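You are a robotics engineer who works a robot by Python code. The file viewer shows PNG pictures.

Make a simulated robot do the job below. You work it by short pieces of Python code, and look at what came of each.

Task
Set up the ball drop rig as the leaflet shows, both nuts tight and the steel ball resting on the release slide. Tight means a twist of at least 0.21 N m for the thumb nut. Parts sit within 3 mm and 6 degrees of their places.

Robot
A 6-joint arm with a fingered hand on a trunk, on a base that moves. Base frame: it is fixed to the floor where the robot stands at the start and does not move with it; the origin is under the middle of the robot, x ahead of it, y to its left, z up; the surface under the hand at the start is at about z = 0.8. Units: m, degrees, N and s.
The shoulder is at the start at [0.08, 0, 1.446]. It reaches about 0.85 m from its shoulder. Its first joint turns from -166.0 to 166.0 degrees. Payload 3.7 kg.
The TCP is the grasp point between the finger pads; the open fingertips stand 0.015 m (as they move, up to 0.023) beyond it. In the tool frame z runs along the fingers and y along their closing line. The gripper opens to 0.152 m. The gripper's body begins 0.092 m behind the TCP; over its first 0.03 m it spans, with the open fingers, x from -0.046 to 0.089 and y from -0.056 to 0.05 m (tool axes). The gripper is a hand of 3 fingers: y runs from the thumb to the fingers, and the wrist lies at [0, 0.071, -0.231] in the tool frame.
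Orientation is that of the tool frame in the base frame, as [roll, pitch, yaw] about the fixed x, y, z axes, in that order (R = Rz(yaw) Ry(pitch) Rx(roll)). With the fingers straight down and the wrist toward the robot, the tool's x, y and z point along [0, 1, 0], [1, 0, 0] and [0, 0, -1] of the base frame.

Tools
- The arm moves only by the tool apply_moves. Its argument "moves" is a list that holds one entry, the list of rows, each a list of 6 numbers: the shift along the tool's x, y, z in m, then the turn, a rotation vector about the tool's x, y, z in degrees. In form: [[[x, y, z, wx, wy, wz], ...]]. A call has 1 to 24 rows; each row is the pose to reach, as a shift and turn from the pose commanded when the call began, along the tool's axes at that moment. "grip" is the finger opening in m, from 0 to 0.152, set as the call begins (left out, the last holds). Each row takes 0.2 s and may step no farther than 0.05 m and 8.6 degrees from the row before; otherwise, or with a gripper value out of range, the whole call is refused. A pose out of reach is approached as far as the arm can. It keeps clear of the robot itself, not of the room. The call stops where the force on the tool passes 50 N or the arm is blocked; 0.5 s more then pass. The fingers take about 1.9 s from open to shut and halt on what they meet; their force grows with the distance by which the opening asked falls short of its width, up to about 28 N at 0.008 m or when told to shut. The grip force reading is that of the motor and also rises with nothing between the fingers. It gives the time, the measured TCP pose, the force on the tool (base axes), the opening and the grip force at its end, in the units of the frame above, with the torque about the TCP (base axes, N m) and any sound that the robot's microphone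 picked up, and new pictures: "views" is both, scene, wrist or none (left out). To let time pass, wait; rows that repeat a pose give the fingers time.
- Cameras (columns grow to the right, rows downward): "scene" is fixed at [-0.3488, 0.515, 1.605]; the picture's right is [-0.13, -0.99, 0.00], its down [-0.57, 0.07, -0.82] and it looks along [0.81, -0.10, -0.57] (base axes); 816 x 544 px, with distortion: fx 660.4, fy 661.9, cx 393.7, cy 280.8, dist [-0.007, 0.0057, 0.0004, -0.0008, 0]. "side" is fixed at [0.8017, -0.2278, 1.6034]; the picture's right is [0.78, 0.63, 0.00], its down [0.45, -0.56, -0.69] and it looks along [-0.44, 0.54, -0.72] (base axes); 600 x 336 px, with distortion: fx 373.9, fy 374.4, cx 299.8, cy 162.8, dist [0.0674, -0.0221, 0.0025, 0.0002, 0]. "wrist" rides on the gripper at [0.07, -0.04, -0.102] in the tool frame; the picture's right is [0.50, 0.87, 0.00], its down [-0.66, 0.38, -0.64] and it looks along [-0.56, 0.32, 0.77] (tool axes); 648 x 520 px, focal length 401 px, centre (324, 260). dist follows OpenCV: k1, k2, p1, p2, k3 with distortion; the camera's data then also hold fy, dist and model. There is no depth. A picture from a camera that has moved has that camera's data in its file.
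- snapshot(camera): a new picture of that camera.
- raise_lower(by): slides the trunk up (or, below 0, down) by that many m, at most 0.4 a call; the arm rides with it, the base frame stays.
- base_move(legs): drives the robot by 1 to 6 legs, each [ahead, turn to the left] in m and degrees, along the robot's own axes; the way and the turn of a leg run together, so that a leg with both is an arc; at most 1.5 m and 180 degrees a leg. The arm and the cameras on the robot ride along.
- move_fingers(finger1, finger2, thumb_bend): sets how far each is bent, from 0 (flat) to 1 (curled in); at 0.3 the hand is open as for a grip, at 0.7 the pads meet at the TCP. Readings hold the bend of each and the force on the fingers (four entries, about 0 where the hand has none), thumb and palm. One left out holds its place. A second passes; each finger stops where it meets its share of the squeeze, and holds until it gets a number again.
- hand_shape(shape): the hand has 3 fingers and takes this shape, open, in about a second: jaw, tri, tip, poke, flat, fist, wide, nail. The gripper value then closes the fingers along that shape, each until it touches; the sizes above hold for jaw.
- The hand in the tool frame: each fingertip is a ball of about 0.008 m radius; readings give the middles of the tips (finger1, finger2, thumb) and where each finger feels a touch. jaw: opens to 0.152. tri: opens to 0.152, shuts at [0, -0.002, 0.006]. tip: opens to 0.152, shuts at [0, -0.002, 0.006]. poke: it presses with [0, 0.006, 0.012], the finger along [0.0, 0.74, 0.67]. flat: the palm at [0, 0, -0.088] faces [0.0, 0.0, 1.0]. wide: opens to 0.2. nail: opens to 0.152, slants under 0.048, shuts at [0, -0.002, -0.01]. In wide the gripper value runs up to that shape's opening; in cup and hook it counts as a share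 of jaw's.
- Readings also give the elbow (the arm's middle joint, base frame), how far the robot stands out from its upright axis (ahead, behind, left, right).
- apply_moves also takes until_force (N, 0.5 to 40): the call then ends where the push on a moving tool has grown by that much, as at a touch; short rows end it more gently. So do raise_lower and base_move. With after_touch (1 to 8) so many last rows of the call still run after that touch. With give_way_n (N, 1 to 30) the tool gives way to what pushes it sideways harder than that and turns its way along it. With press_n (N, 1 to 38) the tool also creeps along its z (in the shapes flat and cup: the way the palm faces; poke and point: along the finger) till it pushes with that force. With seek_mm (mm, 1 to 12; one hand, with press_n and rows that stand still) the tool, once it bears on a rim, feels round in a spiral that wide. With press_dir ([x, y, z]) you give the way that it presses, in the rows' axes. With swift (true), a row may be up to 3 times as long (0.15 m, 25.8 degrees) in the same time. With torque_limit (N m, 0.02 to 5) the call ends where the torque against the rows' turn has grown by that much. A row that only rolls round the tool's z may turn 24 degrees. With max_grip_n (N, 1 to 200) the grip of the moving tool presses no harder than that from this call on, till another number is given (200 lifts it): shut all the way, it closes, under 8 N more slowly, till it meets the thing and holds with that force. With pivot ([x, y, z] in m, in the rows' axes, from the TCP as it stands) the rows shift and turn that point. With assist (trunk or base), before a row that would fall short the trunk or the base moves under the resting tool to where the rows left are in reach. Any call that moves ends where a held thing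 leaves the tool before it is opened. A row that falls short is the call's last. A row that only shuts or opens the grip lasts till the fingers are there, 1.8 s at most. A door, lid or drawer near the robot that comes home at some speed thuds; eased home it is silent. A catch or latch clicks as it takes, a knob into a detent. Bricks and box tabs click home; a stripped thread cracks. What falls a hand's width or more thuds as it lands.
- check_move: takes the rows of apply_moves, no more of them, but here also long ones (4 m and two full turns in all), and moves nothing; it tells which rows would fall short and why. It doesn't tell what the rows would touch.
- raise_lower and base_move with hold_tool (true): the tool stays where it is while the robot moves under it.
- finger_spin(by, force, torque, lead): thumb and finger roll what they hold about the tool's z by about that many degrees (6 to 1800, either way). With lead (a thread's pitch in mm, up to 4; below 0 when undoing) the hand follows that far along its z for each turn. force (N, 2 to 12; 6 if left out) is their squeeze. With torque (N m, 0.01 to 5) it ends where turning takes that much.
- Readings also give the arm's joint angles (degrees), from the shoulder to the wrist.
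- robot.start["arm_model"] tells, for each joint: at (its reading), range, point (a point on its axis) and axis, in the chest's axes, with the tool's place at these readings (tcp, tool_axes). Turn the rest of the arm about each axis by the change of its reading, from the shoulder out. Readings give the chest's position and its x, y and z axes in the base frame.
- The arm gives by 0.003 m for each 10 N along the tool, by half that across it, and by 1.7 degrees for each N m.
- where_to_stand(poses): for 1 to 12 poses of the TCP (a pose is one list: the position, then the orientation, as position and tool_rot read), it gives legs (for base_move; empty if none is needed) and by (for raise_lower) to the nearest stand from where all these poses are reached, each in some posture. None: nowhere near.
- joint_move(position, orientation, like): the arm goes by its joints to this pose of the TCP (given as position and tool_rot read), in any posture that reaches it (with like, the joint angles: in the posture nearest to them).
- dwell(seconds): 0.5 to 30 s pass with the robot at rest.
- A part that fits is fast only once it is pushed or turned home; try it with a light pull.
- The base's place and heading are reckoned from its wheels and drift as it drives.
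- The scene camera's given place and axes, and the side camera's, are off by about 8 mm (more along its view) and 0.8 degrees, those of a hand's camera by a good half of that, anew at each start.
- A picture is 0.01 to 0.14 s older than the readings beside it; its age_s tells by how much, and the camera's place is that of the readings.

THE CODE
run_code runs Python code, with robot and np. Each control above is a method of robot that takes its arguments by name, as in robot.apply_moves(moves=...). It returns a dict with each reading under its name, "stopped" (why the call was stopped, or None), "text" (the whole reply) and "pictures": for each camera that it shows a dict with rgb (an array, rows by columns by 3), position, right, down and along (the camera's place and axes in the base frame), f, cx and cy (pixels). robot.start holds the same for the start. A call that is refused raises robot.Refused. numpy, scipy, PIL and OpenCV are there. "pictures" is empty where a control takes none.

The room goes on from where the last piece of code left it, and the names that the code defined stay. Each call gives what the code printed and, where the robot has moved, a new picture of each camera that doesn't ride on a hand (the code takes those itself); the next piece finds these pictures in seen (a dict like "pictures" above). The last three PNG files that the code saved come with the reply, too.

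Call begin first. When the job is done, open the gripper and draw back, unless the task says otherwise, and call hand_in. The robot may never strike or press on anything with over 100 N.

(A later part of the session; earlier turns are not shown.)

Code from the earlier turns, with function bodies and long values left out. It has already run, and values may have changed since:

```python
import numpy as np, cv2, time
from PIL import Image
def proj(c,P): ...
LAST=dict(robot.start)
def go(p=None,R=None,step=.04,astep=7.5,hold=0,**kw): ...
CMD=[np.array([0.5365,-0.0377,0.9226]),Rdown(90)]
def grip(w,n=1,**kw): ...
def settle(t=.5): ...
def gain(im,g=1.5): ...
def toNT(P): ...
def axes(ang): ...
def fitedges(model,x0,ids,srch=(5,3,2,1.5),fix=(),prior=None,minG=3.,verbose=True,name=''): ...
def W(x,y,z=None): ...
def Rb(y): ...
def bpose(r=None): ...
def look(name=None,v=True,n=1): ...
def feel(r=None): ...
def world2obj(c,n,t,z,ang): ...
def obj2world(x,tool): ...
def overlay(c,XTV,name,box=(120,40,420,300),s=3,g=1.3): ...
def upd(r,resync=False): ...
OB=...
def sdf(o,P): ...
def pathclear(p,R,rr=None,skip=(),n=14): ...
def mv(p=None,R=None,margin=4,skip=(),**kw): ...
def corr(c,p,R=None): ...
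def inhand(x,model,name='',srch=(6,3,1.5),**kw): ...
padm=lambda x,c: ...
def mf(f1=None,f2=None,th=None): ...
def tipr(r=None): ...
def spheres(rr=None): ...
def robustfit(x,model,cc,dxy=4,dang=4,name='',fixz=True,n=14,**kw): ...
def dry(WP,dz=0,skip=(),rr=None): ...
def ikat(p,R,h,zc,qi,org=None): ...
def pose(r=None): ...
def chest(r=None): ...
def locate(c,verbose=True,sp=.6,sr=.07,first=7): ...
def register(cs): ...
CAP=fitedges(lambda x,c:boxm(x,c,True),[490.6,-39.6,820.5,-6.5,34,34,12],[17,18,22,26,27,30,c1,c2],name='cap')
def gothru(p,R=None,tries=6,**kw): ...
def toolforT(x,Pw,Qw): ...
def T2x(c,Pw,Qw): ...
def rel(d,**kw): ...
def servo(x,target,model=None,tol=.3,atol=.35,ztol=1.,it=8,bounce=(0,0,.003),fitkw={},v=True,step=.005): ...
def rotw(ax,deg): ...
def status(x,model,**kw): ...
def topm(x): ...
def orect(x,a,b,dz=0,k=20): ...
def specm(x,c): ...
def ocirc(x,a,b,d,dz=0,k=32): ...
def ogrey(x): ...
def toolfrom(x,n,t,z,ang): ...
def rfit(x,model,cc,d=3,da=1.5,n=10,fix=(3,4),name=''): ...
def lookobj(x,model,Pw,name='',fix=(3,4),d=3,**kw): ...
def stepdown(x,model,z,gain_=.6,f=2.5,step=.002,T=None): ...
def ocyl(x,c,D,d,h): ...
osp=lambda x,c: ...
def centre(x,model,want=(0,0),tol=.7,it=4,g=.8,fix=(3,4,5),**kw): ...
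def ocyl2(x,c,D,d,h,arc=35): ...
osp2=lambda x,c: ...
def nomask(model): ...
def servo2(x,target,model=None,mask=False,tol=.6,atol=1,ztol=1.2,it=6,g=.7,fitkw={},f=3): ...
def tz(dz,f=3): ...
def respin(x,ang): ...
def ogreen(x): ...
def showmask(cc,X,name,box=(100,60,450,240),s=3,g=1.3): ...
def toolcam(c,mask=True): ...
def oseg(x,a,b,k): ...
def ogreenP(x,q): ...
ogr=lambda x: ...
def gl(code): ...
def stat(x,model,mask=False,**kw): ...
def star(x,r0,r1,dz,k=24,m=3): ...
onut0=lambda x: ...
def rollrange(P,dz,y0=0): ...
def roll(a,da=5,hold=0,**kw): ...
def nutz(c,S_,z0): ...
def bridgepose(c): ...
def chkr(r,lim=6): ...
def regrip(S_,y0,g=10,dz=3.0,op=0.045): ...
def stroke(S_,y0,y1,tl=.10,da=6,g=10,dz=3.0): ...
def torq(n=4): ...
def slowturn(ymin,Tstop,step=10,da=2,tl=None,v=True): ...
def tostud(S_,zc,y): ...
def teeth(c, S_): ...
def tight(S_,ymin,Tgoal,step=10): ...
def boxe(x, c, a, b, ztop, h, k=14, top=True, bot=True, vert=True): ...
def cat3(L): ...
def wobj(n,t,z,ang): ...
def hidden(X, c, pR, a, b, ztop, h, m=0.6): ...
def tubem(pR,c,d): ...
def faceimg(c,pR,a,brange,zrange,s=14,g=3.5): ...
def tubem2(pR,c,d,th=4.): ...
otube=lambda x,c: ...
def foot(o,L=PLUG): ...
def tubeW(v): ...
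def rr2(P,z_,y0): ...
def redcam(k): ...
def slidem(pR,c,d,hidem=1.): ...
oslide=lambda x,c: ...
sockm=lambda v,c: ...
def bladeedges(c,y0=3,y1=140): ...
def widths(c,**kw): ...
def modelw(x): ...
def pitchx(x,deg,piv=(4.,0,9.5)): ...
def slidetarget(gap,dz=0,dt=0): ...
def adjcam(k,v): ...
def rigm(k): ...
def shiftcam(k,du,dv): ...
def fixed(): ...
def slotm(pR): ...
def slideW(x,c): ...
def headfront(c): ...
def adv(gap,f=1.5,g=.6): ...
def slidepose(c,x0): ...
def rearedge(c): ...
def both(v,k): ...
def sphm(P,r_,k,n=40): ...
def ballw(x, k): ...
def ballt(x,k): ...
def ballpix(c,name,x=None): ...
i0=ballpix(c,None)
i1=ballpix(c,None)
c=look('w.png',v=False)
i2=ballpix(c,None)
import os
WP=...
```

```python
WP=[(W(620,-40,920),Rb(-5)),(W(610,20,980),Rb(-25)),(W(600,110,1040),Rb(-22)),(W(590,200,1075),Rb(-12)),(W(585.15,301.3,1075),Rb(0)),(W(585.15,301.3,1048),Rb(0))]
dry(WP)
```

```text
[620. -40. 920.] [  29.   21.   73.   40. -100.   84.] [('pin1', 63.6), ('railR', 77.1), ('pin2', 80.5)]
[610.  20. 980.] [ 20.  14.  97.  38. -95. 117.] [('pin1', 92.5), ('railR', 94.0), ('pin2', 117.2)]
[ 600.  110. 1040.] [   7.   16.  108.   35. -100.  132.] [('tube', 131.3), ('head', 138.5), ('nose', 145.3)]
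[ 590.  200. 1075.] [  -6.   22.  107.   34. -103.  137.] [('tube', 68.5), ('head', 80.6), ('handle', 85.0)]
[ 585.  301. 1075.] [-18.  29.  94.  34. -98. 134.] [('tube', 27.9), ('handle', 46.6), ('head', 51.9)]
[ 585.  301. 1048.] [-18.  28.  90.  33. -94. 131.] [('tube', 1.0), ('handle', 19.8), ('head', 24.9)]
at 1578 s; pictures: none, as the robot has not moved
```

```python
for p_,R_ in WP[:5]:
    mv(p_,R_,step=.012,astep=4);print(np.round(bpose()[0],1),LAST['finger forces'],LAST['opening'])
c=look('w.png');feel();print(np.round(toNT(c['tool'][0])*1000,1),LAST['chest position'])
ballpix(c,'o.png');
```

```text
[619.9 -39.5 919.4] [6.4, 6.4, 0.0, 0.0, 5.7, 0.0] 0.0173
[610.   21.5 980.1] [6.4, 6.4, 0.1, 0.0, 5.8, 0.0] 0.0172
[ 601.3  109.2 1040.2] [6.3, 6.0, 0.0, 0.0, 5.8, 0.0] 0.0169
[ 589.2  201.6 1075.3] [6.4, 5.9, 0.0, 0.0, 5.8, 0.0] 0.0169
[ 582.3  302.7 1074.6] [6.3, 5.9, 0.0, 0.0, 5.8, 0.0] 0.0167
id 457 n 114 px 0.023 true-meas [ 1.32 -0.38  0.73 -0.02 -0.11 -0.05] true-cmd [-1.5 -0.6  0.5]
t 1590.4 bp [ 582.4  302.1 1074.8] 0.1 F [-0.06, 0.16, -0.38] T [0.0, 0.01, -0.01] open 0.0167 gf 7.1 ff [6.4, 5.8, 5.8, 0.0] 
   tips [[13.4, 8.4, 6.7], [-13.6, 8.5, 6.5], [-0.2, -15.8, 5.8]] touch [[0.0087, 0.0047, 0.0063], [-0.0075, 0.004, 0.0059], [0.0001, -0.01, 0.0059]]  
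[ 583.5  301.3 1075.5] [0.1286, 0.0383, 1.4722]
at 1590 s; pictures: scene, side, w.png, o.png
```

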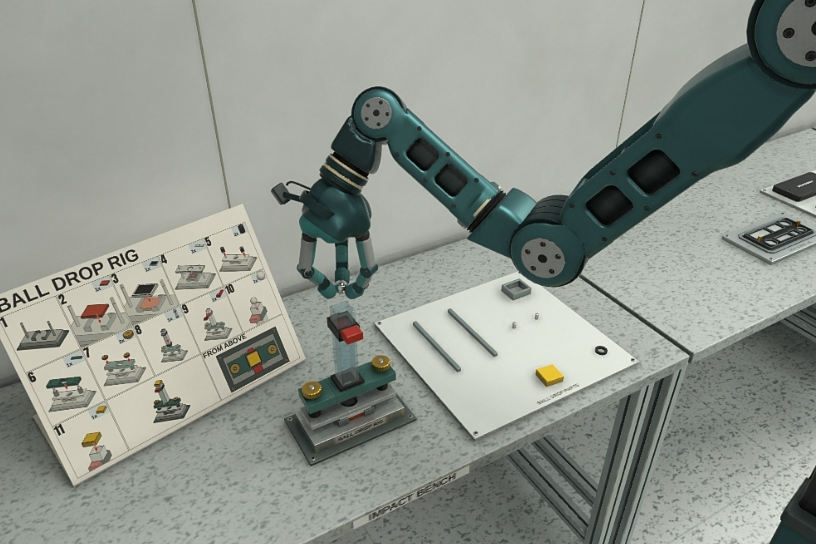

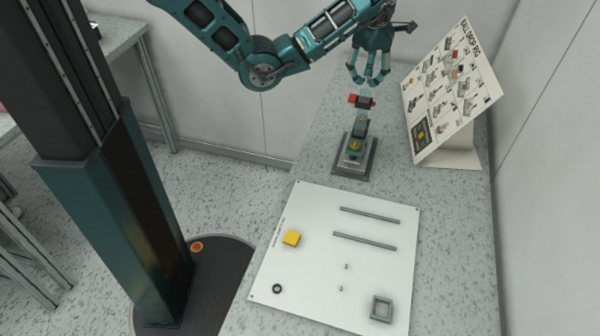

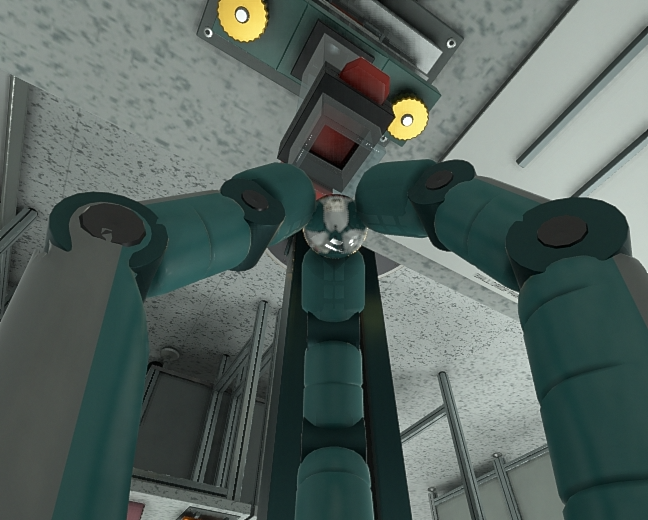

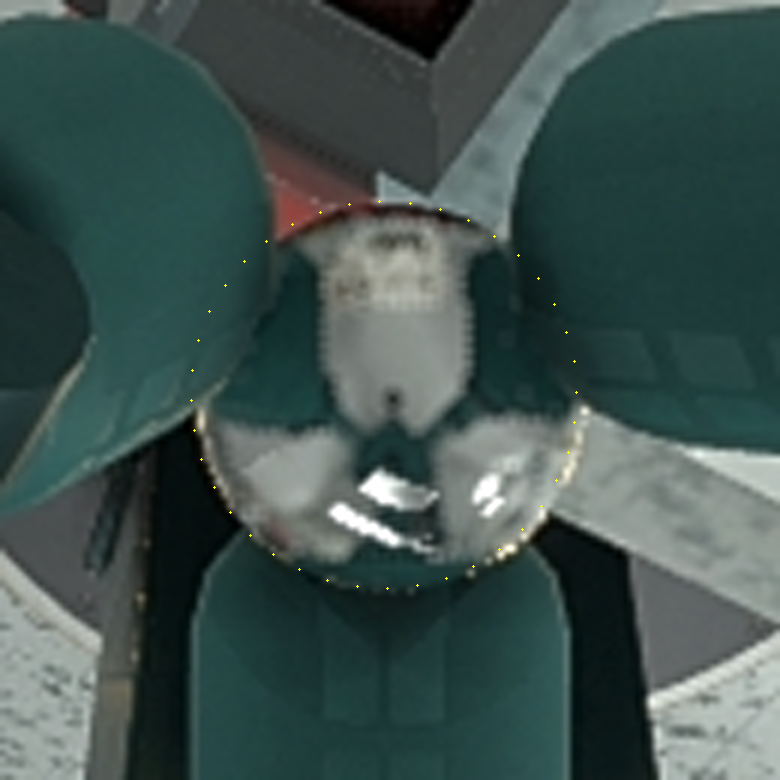

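```python
VV=np.array([585.15,301.32,1007.53,-0.62,553.82,302.26,998.46,-1.26])
cm=dict(c);cm['fm']=toolcam(c,'geo')['fm']
def tubetop(v,k,zt=24):
    pR=(W(*v[:3]),wobj(0,0,0,v[3])[1])
    return cat3([boxe(pR,k,28.3,28.3,zt,1,bot=False,vert=False),boxe(pR,k,22,22,zt,1,bot=False,vert=False)])
v1=fitedges(both,VV,[cm],srch=(3,1.5),fix=(2,4,5,6,7))
im=overlay(c,[both(VV,c),tubetop(VV,c)],None,box=(260,40,160,180),s=5,g=1.4)
raw=cv2.resize(gain(c['rgb'][40:220,260:420],1.4),None,fx=5,fy=5,interpolation=cv2.INTER_CUBIC)
Image.fromarray(np.hstack([im,raw])).save('o.png')
```

```text
[ 584.95  301.32 1007.53   -0.65  553.82  302.26  998.46   -1.26] n [108] med px 0.22
at 1590 s; pictures: o.png
```

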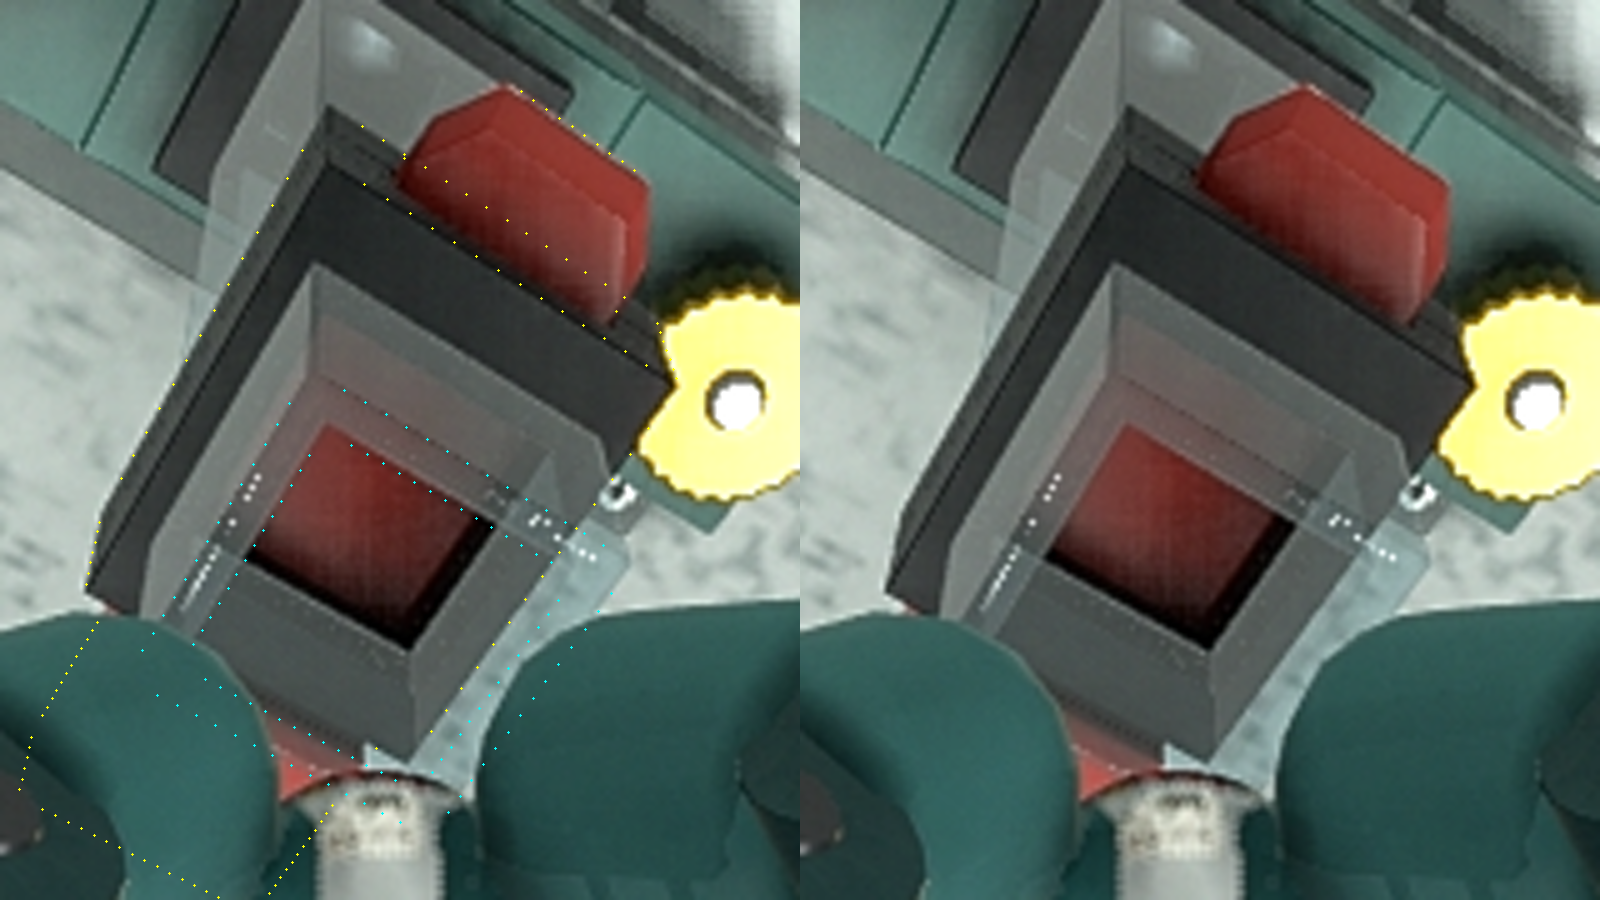

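```python
def tubefit(c):
    cm=dict(c);cm['fm']=toolcam(c,'geo')['fm']
    return fitedges(both,VV,[cm],srch=(3,1.5),fix=(2,4,5,6,7),verbose=False)
def ballpos(c): return toNT(c['tool'][0]+c['tool'][1]@np.array([.1,.3,5.2])/1000)*1000
tgt=np.array([585.0,301.3,1051.5])
for k in range(5):
    e=ballpos(c)-tgt;print(k,np.round(e,2),np.round(tubefit(c)[:4],2),c['nm'])
    if np.hypot(*e[:2])<.35 and abs(e[2])<1.5: break
    g_=1 if k==0 else .7
    p_=CMD[0]-W(e[0]*g_,e[1]*g_,e[2])
    if np.linalg.norm(p_-CMD[0])<.002: go(p_+[0,0,.003],CMD[1])
    r=go(p_,CMD[1],step=.005,until_force=3);assert not r['stopped']
    c=look('w.png',v=False)
feel();print(np.round(ballpos(c),2),np.round(tubefit(c)[:4],2))
overlay(c,[both(VV,c),tubetop(VV,c)],'o.png',box=(250,60,180,220),s=4,g=1.4);
```

```text
0 [-1.4  -0.31 18.83] [ 584.95  301.32 1007.53   -0.65] 114
1 [0.43 0.22 0.29] [ 585.01  301.34 1007.53   -0.8 ] 110
2 [0.56 0.37 0.25] [ 585.    301.39 1007.53   -0.79] 110
3 [ 0.2  -0.28 -0.49] [ 585.2   301.39 1007.53   -0.85] 108
t 1596.0 bp [ 584.3  302.3 1055.6] 0.1 F [0.18, 0.07, -0.64] T [-0.01, -0.03, 0.01] open 0.0169 gf 6.8 ff [6.2, 5.4, 5.7, 0.0] 
   tips [[13.4, 8.4, 6.7], [-13.6, 8.5, 6.5], [-0.2, -15.8, 5.8]] touch [[0.0093, 0.0048, 0.0057], [-0.0085, 0.0048, 0.0046], [0.0001, -0.0099, 0.0058]]  
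[ 585.2   301.02 1051.01] [ 585.2   301.39 1007.53   -0.85]
at 1596 s; pictures: scene, side, w.png, o.png
```

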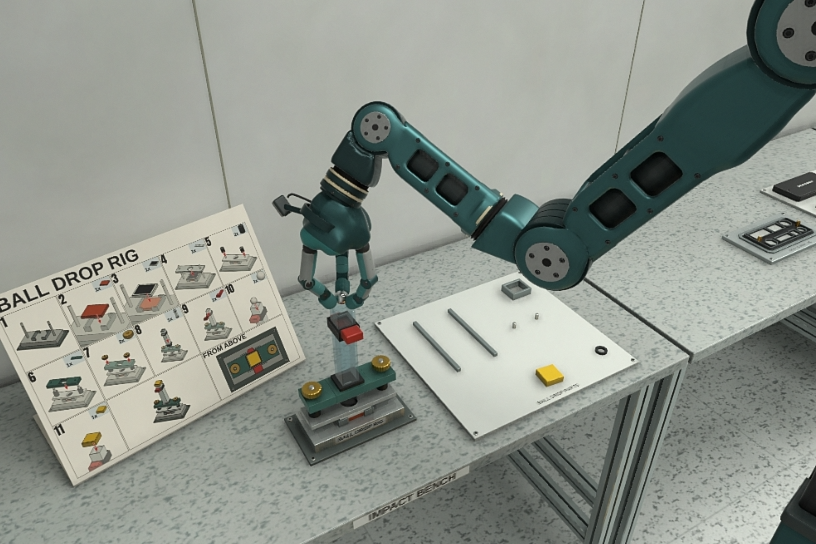

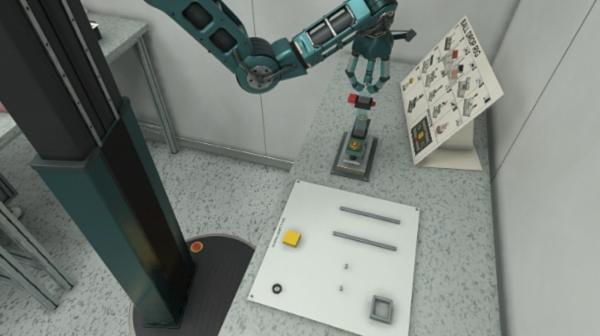

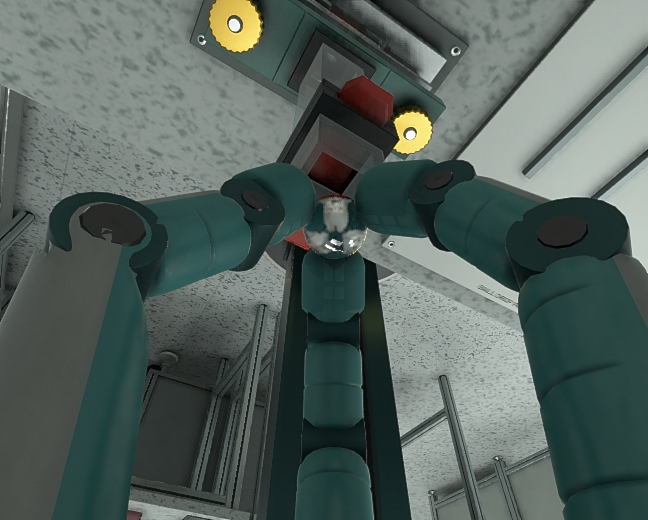

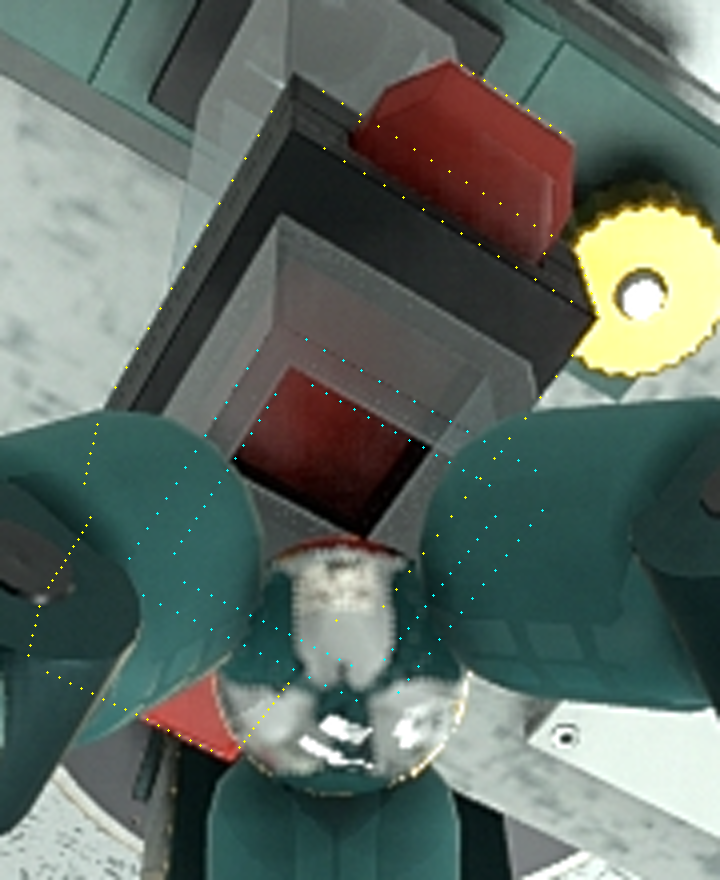

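```python
r=tz(-7,2);c=look('w.png',v=False);feel();print(np.round(ballpos(c),2),np.round(tubefit(c)[:4],2),c['nm'])
overlay(c,[both(VV,c),tubetop(VV,c)],'o.png',box=(250,60,180,220),s=4,g=1.4);
```

```text
tz -7 [ 585.8  300.7 1050. ] [ 585.8  301.2 1048.6] [-0.3, 0.2, -0.6]
t 1597.8 bp [ 585.7  300.8 1049.8] 0.1 F [0.24, 0.02, -0.29] T [-0.01, -0.02, 0.03] open 0.0174 gf 7.1 ff [6.4, 5.5, 6.2, 0.0] 
   tips [[13.4, 8.4, 6.7], [-13.6, 8.5, 6.5], [-0.2, -15.8, 5.8]] touch [[0.0099, 0.0042, 0.0049], [-0.0081, 0.0053, 0.0044], [-0.0002, -0.0107, 0.006]]  
[ 585.33  301.23 1044.  ] [ 585.23  301.31 1007.53   -0.67] 109
at 1598 s; pictures: scene, side, w.png, o.png
```

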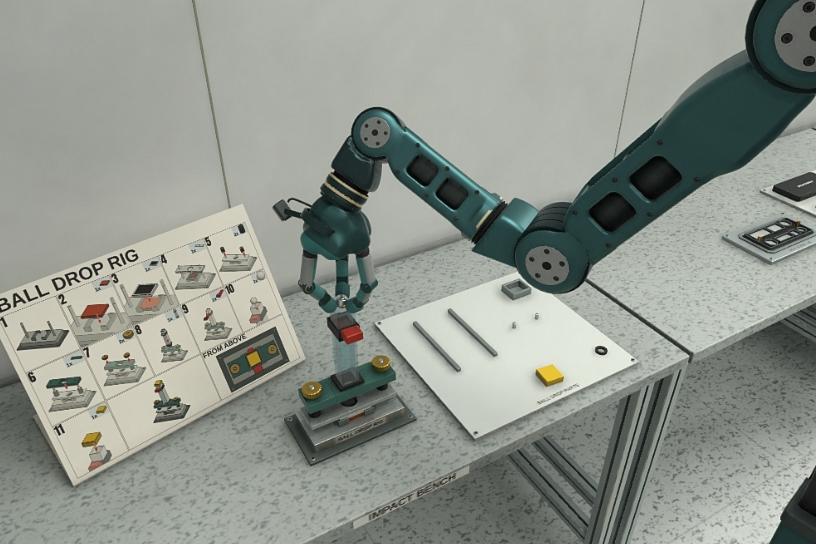

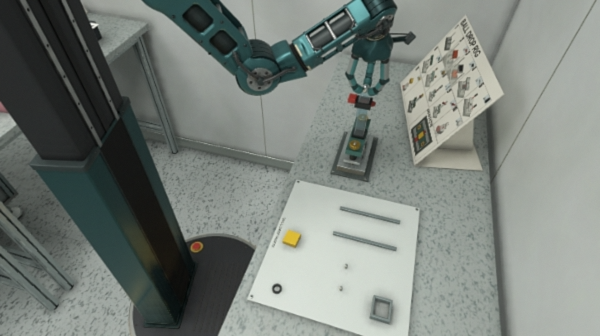

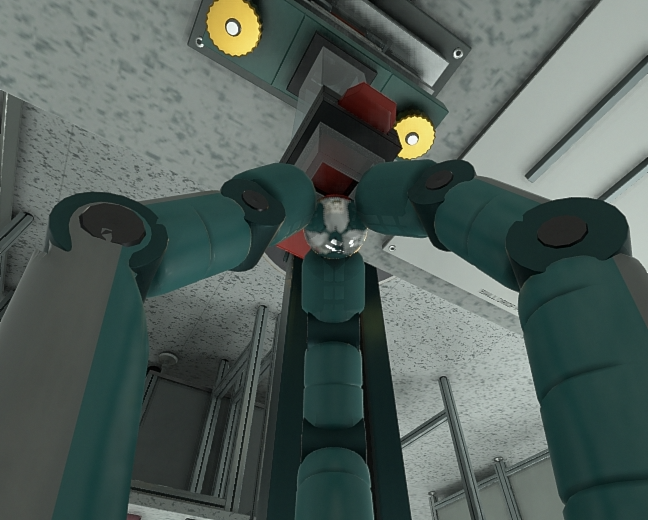

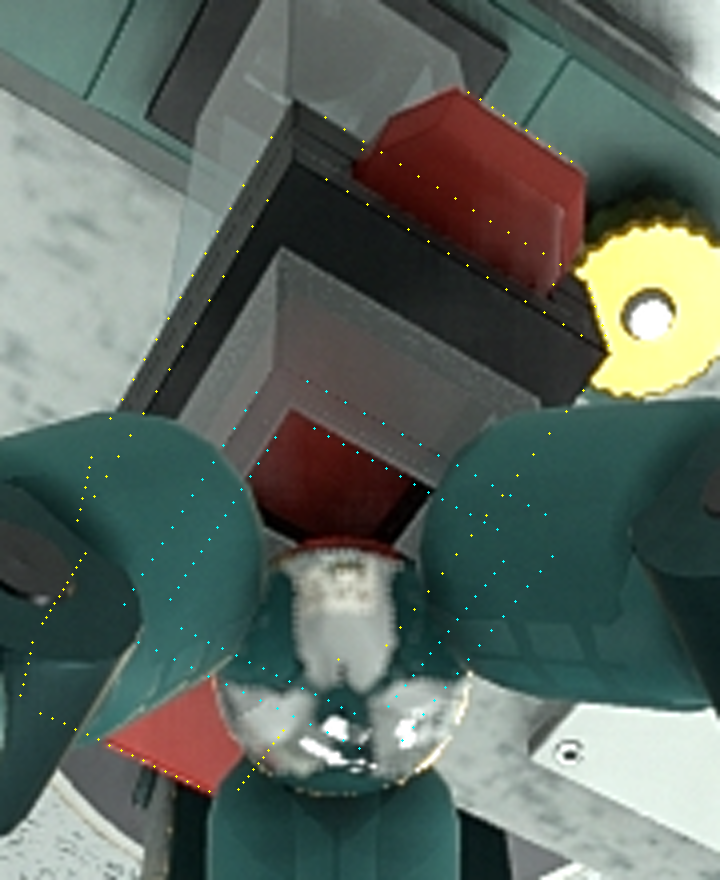

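```python
r=grip(0.023,n=2);feel();print(r['text'][-400:])
settle(1.5);feel()
c=look('w.png',v=False);print(np.round(tubefit(c)[:4],2),c['nm'])
overlay(c,[ballw([585.2,301.3,1013,10],c)],'o.png',box=(250,60,180,220),s=4,g=1.4);
```

```text
t 1598.8 bp [ 585.7  300.7 1050. ] 0.1 F [-0.09, 0.03, -0.25] T [-0.01, 0.02, 0.02] open 0.0218 gf 0.1 ff [0.0, 0.1, 0.0, 0.1] 
   tips [[15.9, 8.6, 5.8], [-15.9, 9.8, 6.3], [0.0, -19.3, 6.0]] touch None  
3.5, -94.5, 131.3]
elbow: [0.3107, 0.2377, 1.1858]
joints allow a turn about the tool's z of: [40.0, -40.0]
trunk travel left (down, up): [-0.829, 0.011]
robot x, y, heading: [0.1296, 0.0387, 35.7]
stands out: [0.615, 0.268, 0.304, 0.304]
chest position: [0.1295, 0.0376, 1.4682]
chest axes: [[0.8122, 0.5834, 0.0], [-0.5834, 0.8122, -0.0001], [0.0, 0.0001, 1.0]]
stops so far: 1, the hardest at 54 N
t 1600.3 bp [ 585.7  300.7 1049.9] 0.1 F [-0.05, -0.19, 0.01] T [0.0, -0.02, 0.01] open 0.0228 gf 0.0 ff [0.0, 0.0, 0.1, 0.0] 
   tips [[17.5, 10.2, 6.3], [-16.8, 9.6, 5.8], [0.0, -19.3, 6.0]] touch None  
[ 585.12  301.31 1007.53   -0.65] 307
at 1601 s; pictures: scene, side, w.png, o.png
```

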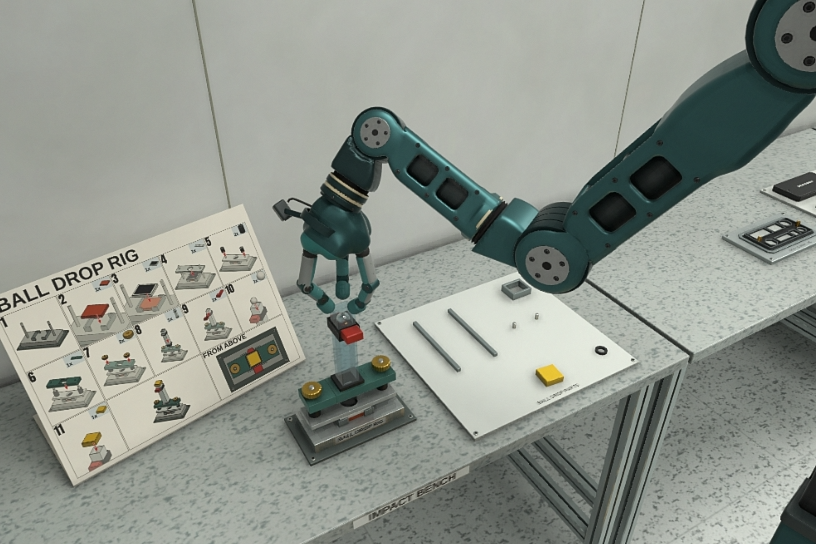

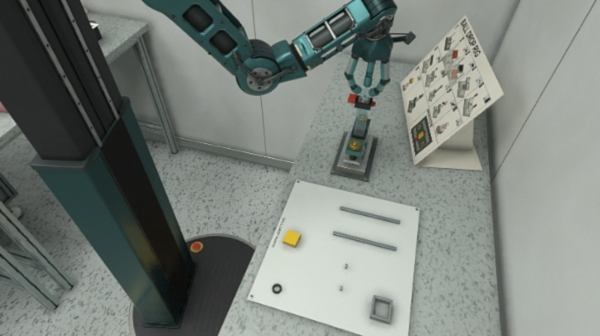

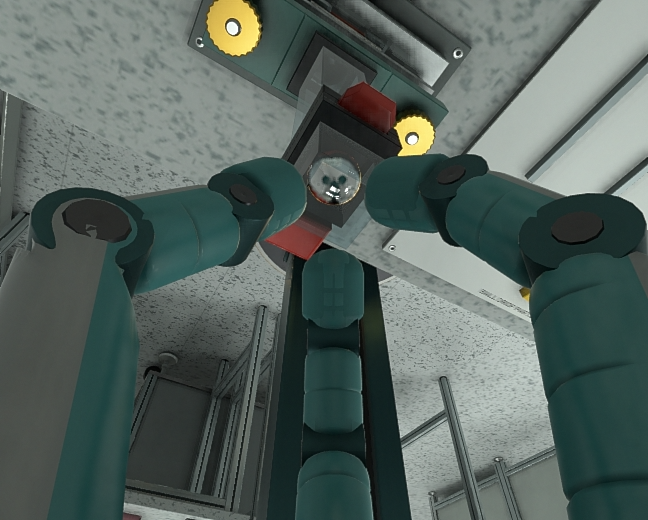

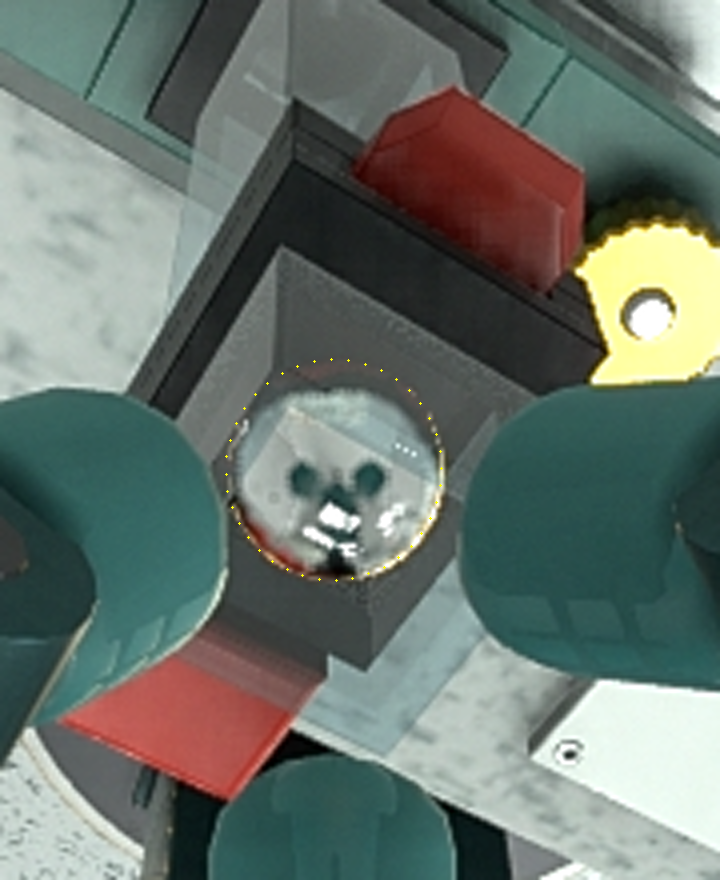

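```python
r=go(CMD[0]+[0,0,.026],CMD[1],step=.008,until_force=3);print(r['stopped'])
c=look('w.png',v=False);v1=fitedges(both,VV,[dict(c,fm=toolcam(c,'geo')['fm'])],srch=(3,1.5),fix=(2,6))
print(CAP,OB['cap'])
WP=[(W(590,200,1075),Rb(-12)),(W(585,110,1035),Rb(-22)),(W(560,30,970),Rb(-25)),(W(510,-35,900),Rb(-12)),(W(488.5,-55,870),Rb(-7)),(W(488.5,-55,840),Rb(-7))]
dry(WP)
```

```text
None
 [ 585.01  301.36 1007.53   -0.7   553.67  302.22  998.46   -1.15] n [129] med px 0.13
[490.3577 -39.8033 820.7973  -7.026   34.2534  34.0166  12.4359] ('b', np.float64(490.35774727311906), np.float64(-39.80331077221172), np.float64(-7.026018604941607), 34, 34, 808, 820.8)
[ 590.  200. 1075.] [  -6.   22.  108.   34. -103.  137.] [('tube', 27.6), ('handle', 46.4), ('head', 51.6)]
[ 585.  110. 1035.] [   6.   14.  111.   35. -101.  133.] [('tube', 69.9), ('head', 80.9), ('handle', 85.9)]
[560.  30. 970.] [ 20.   5. 108.  38. -96. 118.] [('tube', 130.5), ('head', 136.7), ('railR', 138.1)]
[510. -35. 900.] [  34.    1.   98.   41. -102.   89.] [('cap', 63.6), ('railR', 94.8), ('pin1', 118.1)]
[488. -55. 870.] [  39.   -0.   92.   39. -103.   77.] [('cap', 33.6), ('ring', 91.9), ('railR', 94.3)]
[488. -55. 840.] [ 39.   1.  84.  38. -98.  72.] [('cap', 3.6), ('ring', 79.8), ('railR', 89.6)]
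at 1603 s; pictures: scene, side, w.png
```

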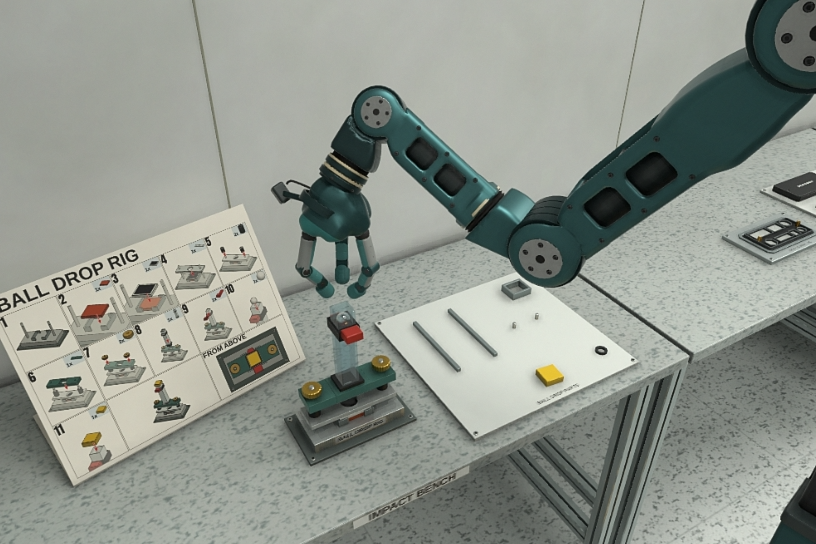

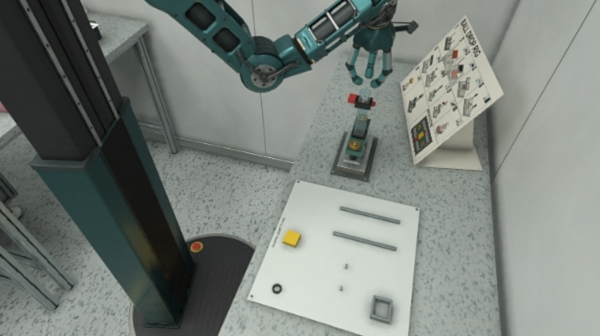

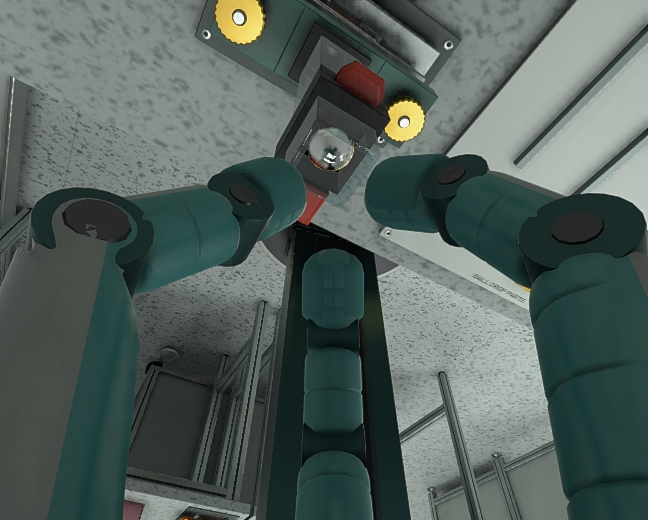

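```python
for p_,R_ in WP[:4]: mv(p_,R_,step=.02,astep=5)
grip(0.08)
mv(W(490,-42,875),Rb(-7),step=.015)
c1=look('w.png');feel();print(np.round(toNT(c1['tool'][0])*1000,1))
```

```text
id 464 n 9 px 0.048 true-meas [-0.99 -0.5   0.17 -0.01  0.01 -0.04] true-cmd [0.6 1.3 1. ]
t 1612.0 bp [492.1 -41.  875.8] -6.8 F [0.06, -0.34, 0.3] T [-0.01, -0.01, -0.01] open 0.079 gf 0.0 ff [0.1, 0.0, 0.0, 0.0] 
   tips [[42.4, 23.8, 6.5], [-40.8, 24.0, 6.6], [0.3, -47.4, 6.2]] touch None  
[491.  -41.1 876. ]
at 1612 s; pictures: scene, side, w.png
```

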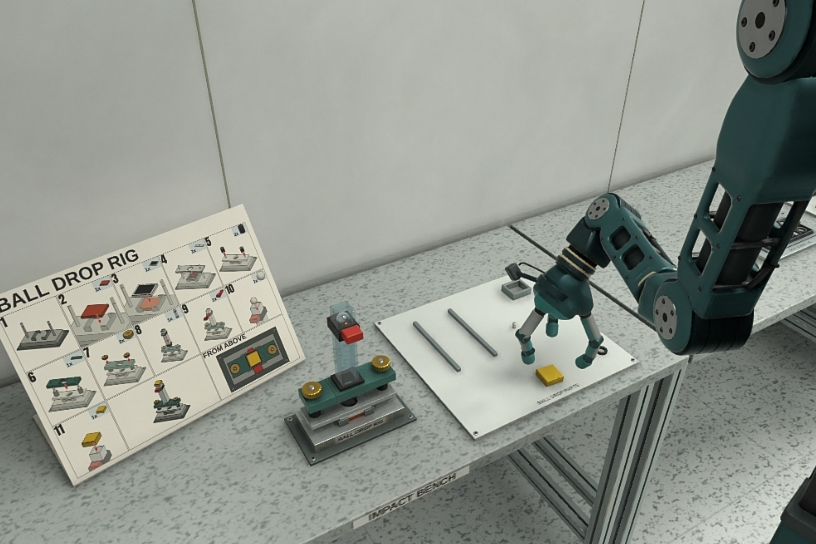

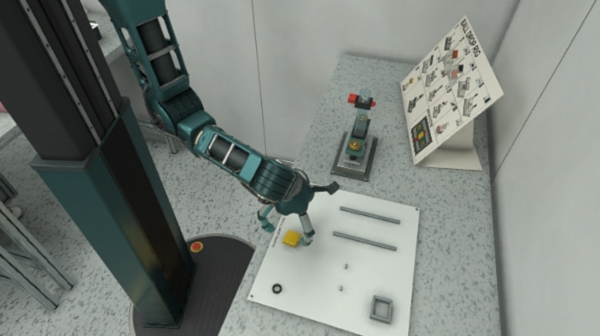

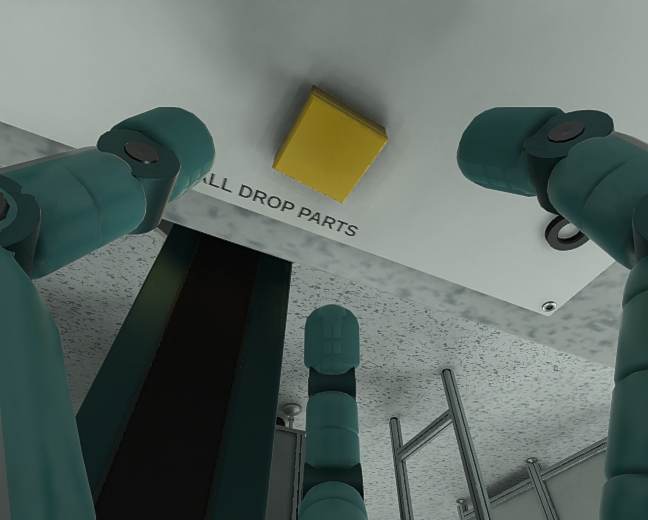

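```python
mv(W(535,-15,860),Rb(-7),step=.015)
c2=look(None)
def capw(v,k): return boxe(wobj(*v[:4]),k,v[4],v[5],0,v[6])
cp=fitedges(capw,CAP,[dict(c1,fm=toolcam(c1,'geo')['fm']),dict(c2,fm=toolcam(c2,'geo')['fm'])],srch=(4,2,1.5))
ims=[]
for k in (c1,c2):
    u=proj(k,W(*cp[:3])[None])[0].astype(int);bx=(max(u[0]-80,0),max(u[1]-80,0),160,160)
    ims.append(overlay(k,capw(cp,k),None,box=bx,s=5,g=1.3))
Image.fromarray(np.hstack(ims)).save('o.png');Image.fromarray(c2['rgb']).save('w.png')
```

```text
id 465 n 6 px 0.049 true-meas [-0.4  -0.16  0.23 -0.01  0.   -0.02] true-cmd [-0.5  1.3 -0.4]
 [490.27 -39.59 820.15  -6.97  34.58  34.5   11.99] n [81, 93] med px 0.14
at 1614 s; pictures: scene, side, o.png, w.png
```

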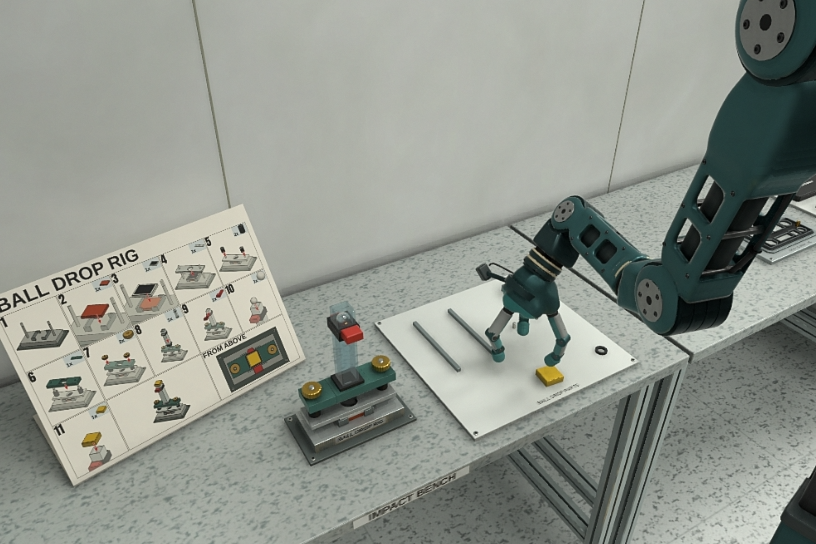

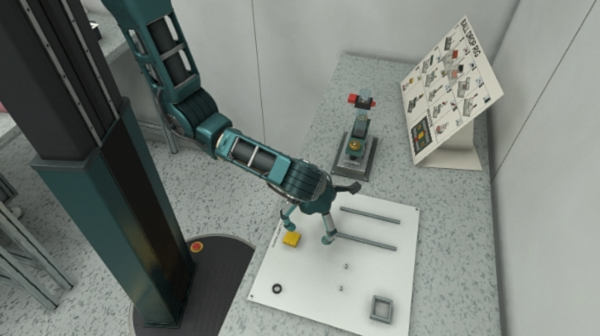

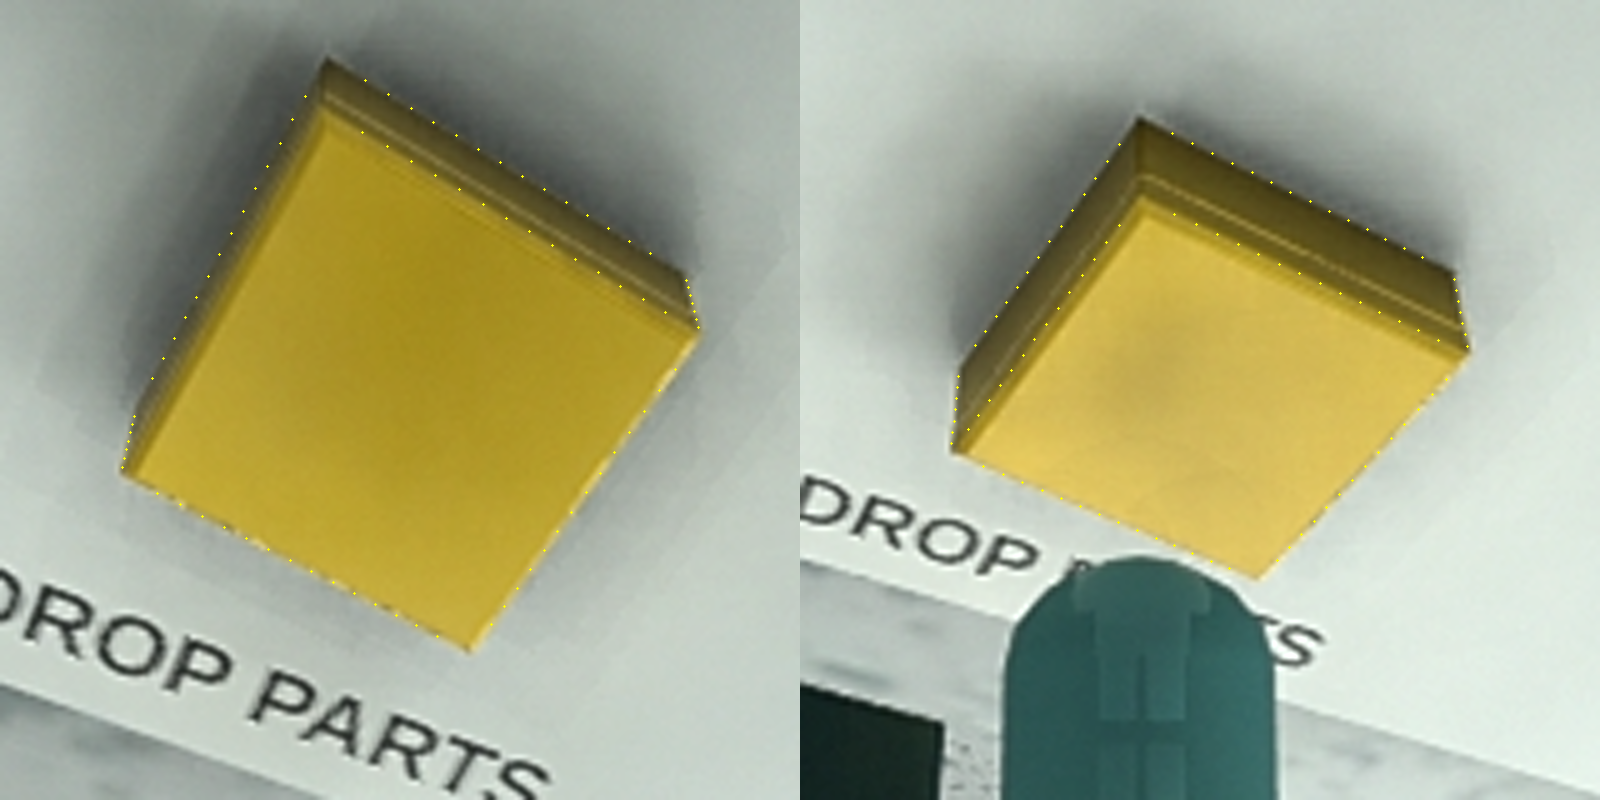

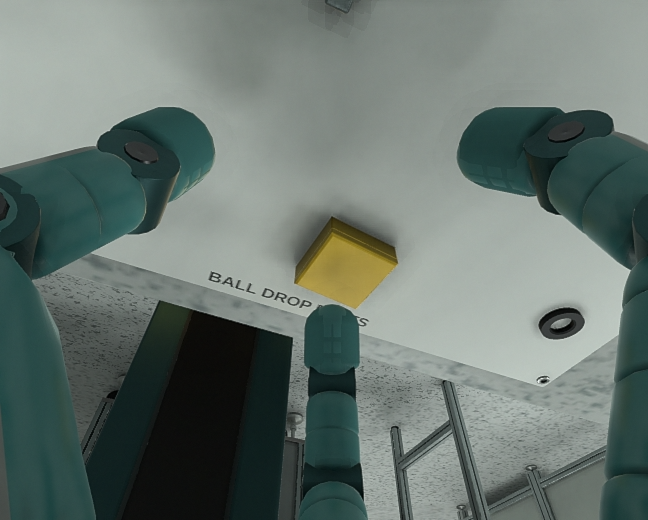

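```python
CAP=cp.copy()
def capm(x,k): return boxe(x,k,34.45,34.45,0,12)
mf(.658,.658,.50);settle();feel()
u_,v_=axes(CAP[3])
pc_=W(CAP[0],CAP[1],850)-v_*.0177
mv(pc_,Rb(CAP[3]),step=.012)
c=look('w.png');x=world2obj(c,*CAP[:4]);print(np.round(x,2))
x=rfit(x,capm,toolcam(c,'geo'),d=1,da=1,n=4,name='cap')
print(np.round(obj2world(x,c['tool']),2))
overlay(toolcam(c,False),capm(x,toolcam(c,False)),'o.png',box=(180,60,240,220),s=4,g=1.2);
```

```text
t 1615.5 bp [533.2 -13.5 859.1] -6.9 F [-0.16, 0.11, 0.24] T [0.0, -0.02, -0.02] open 0.0545 gf 0.1 ff [0.1, 0.1, 0.0, 0.0] 
   tips [[28.6, 16.8, 9.2], [-28.8, 17.0, 8.0], [0.1, -45.7, 6.0]] touch None  
id 466 few matches 0
[ -1.03 -17.93  30.46   0.     0.1    0.19]
cap [ -0.64 -18.13  30.91   0.     0.1    0.23] inl 62
[490.68 -39.45 819.7   -7.01   0.     0.  ]
at 1618 s; pictures: scene, side, w.png, o.png
```

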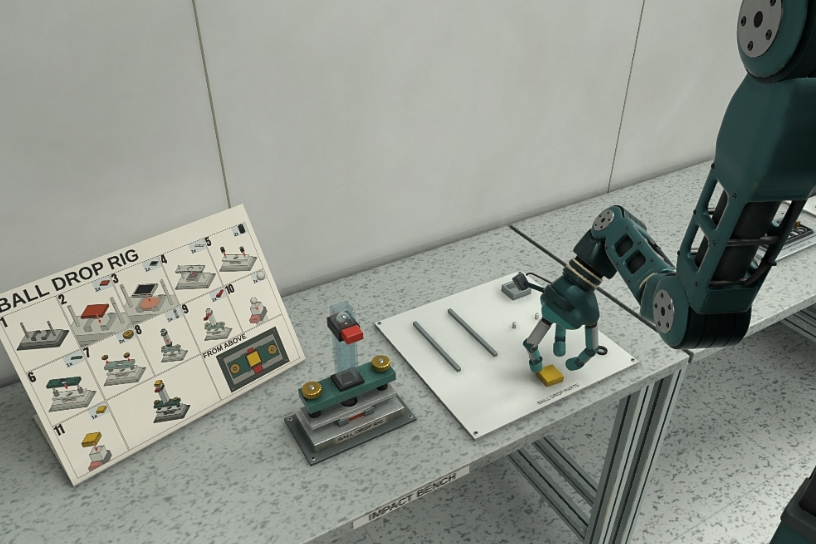

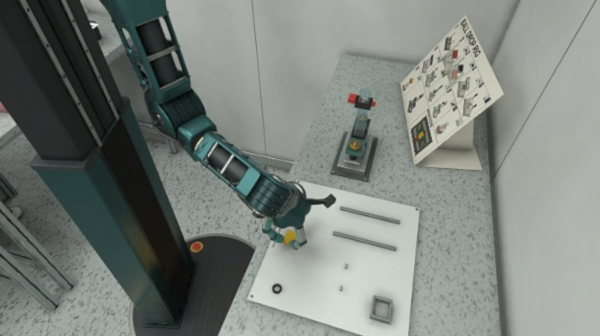

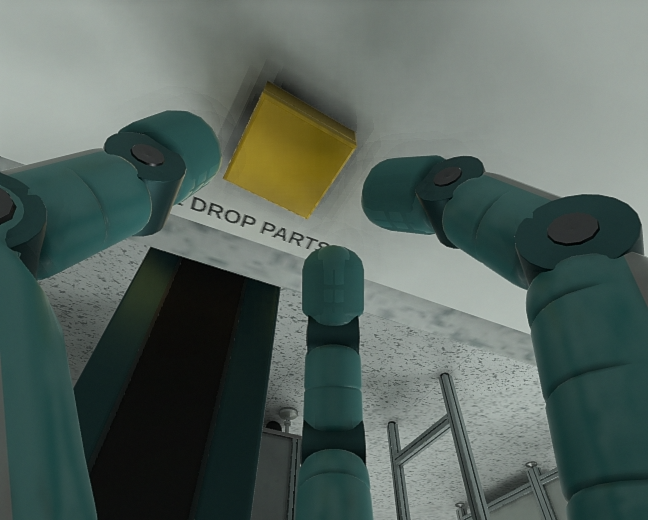

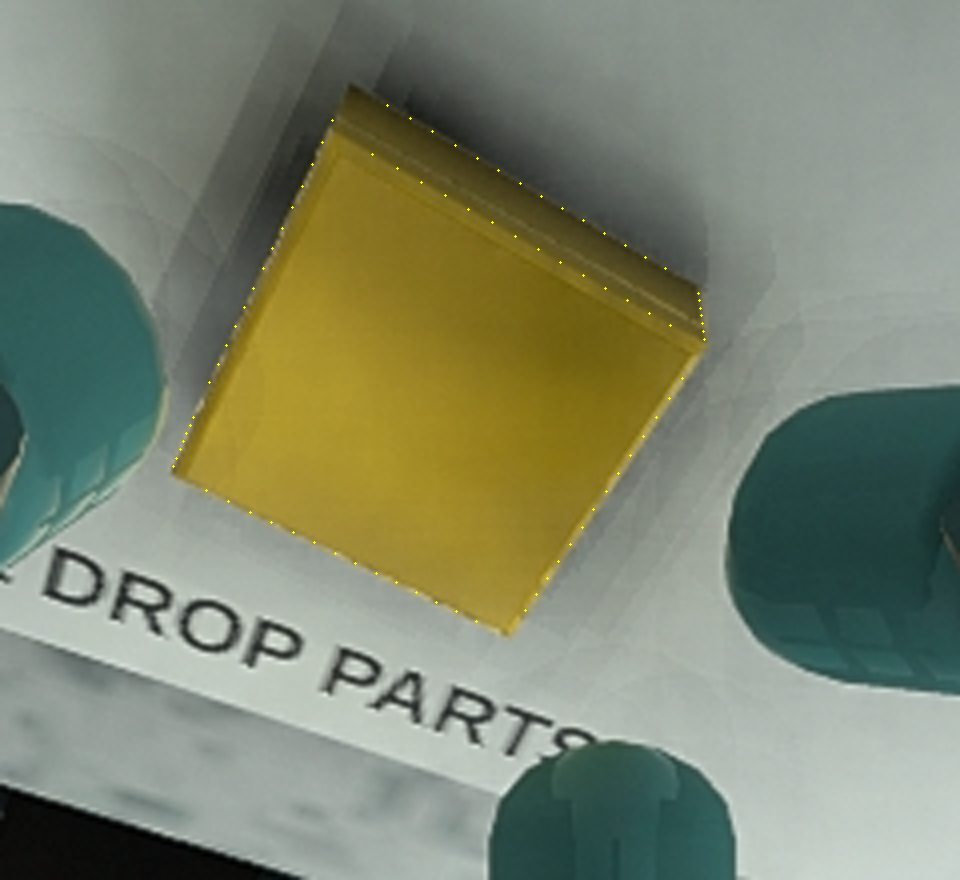

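```python
feel();print(tipr())
T_=np.array(LAST['fingertips'])*1000
print('pair face y',T_[:2,1].mean()-6.8,'cap face y',x[1]+17.2,'thumb inner',T_[2,1]+6.5,'cap other',x[1]-17.2)
tz(-12,2);c=look(v=False);x[2]-=12
x=rfit(x,capm,toolcam(c,'geo'),d=1,da=1,n=4,name='cap');feel()
overlay(toolcam(c,False),capm(x,toolcam(c,False)),'o.png',box=(180,60,240,220),s=4,g=1.2);
```

```text
t 1617.6 bp [489.2 -57.5 850.6] -6.8 F [-0.08, -0.24, -0.2] T [-0.02, 0.02, -0.01] open 0.0426 gf 0.1 ff [0.1, 0.0, 0.0, 0.1] 
   tips [[16.2, 9.1, 5.4], [-15.9, 9.2, 6.1], [0.1, -45.7, 6.0]] touch None  
(array([18.6, 18.4, 45.7]), array([5.4, 6.1, 6. ]))
pair face y 2.3499999999999988 cap face y -0.9260747065689259 thumb inner -39.199999999999996 cap other -35.326074706568924
tz -12 [489.  -56.7 838.3] [488.1 -57.2 838. ] [-0.8, 0.0, 0.2]
cap [ -0.57 -18.23  18.43   0.     0.1   -0.07] inl 63
t 1619.4 bp [489.1 -56.7 838.3] -6.8 F [-0.17, -0.05, -0.37] T [0.0, 0.0, 0.02] open 0.0426 gf 0.0 ff [0.0, 0.1, 0.0, 0.1] 
   tips [[16.2, 9.1, 5.4], [-15.9, 9.2, 6.1], [0.1, -45.7, 6.0]] touch None
at 1619 s; pictures: scene, side, o.png
```

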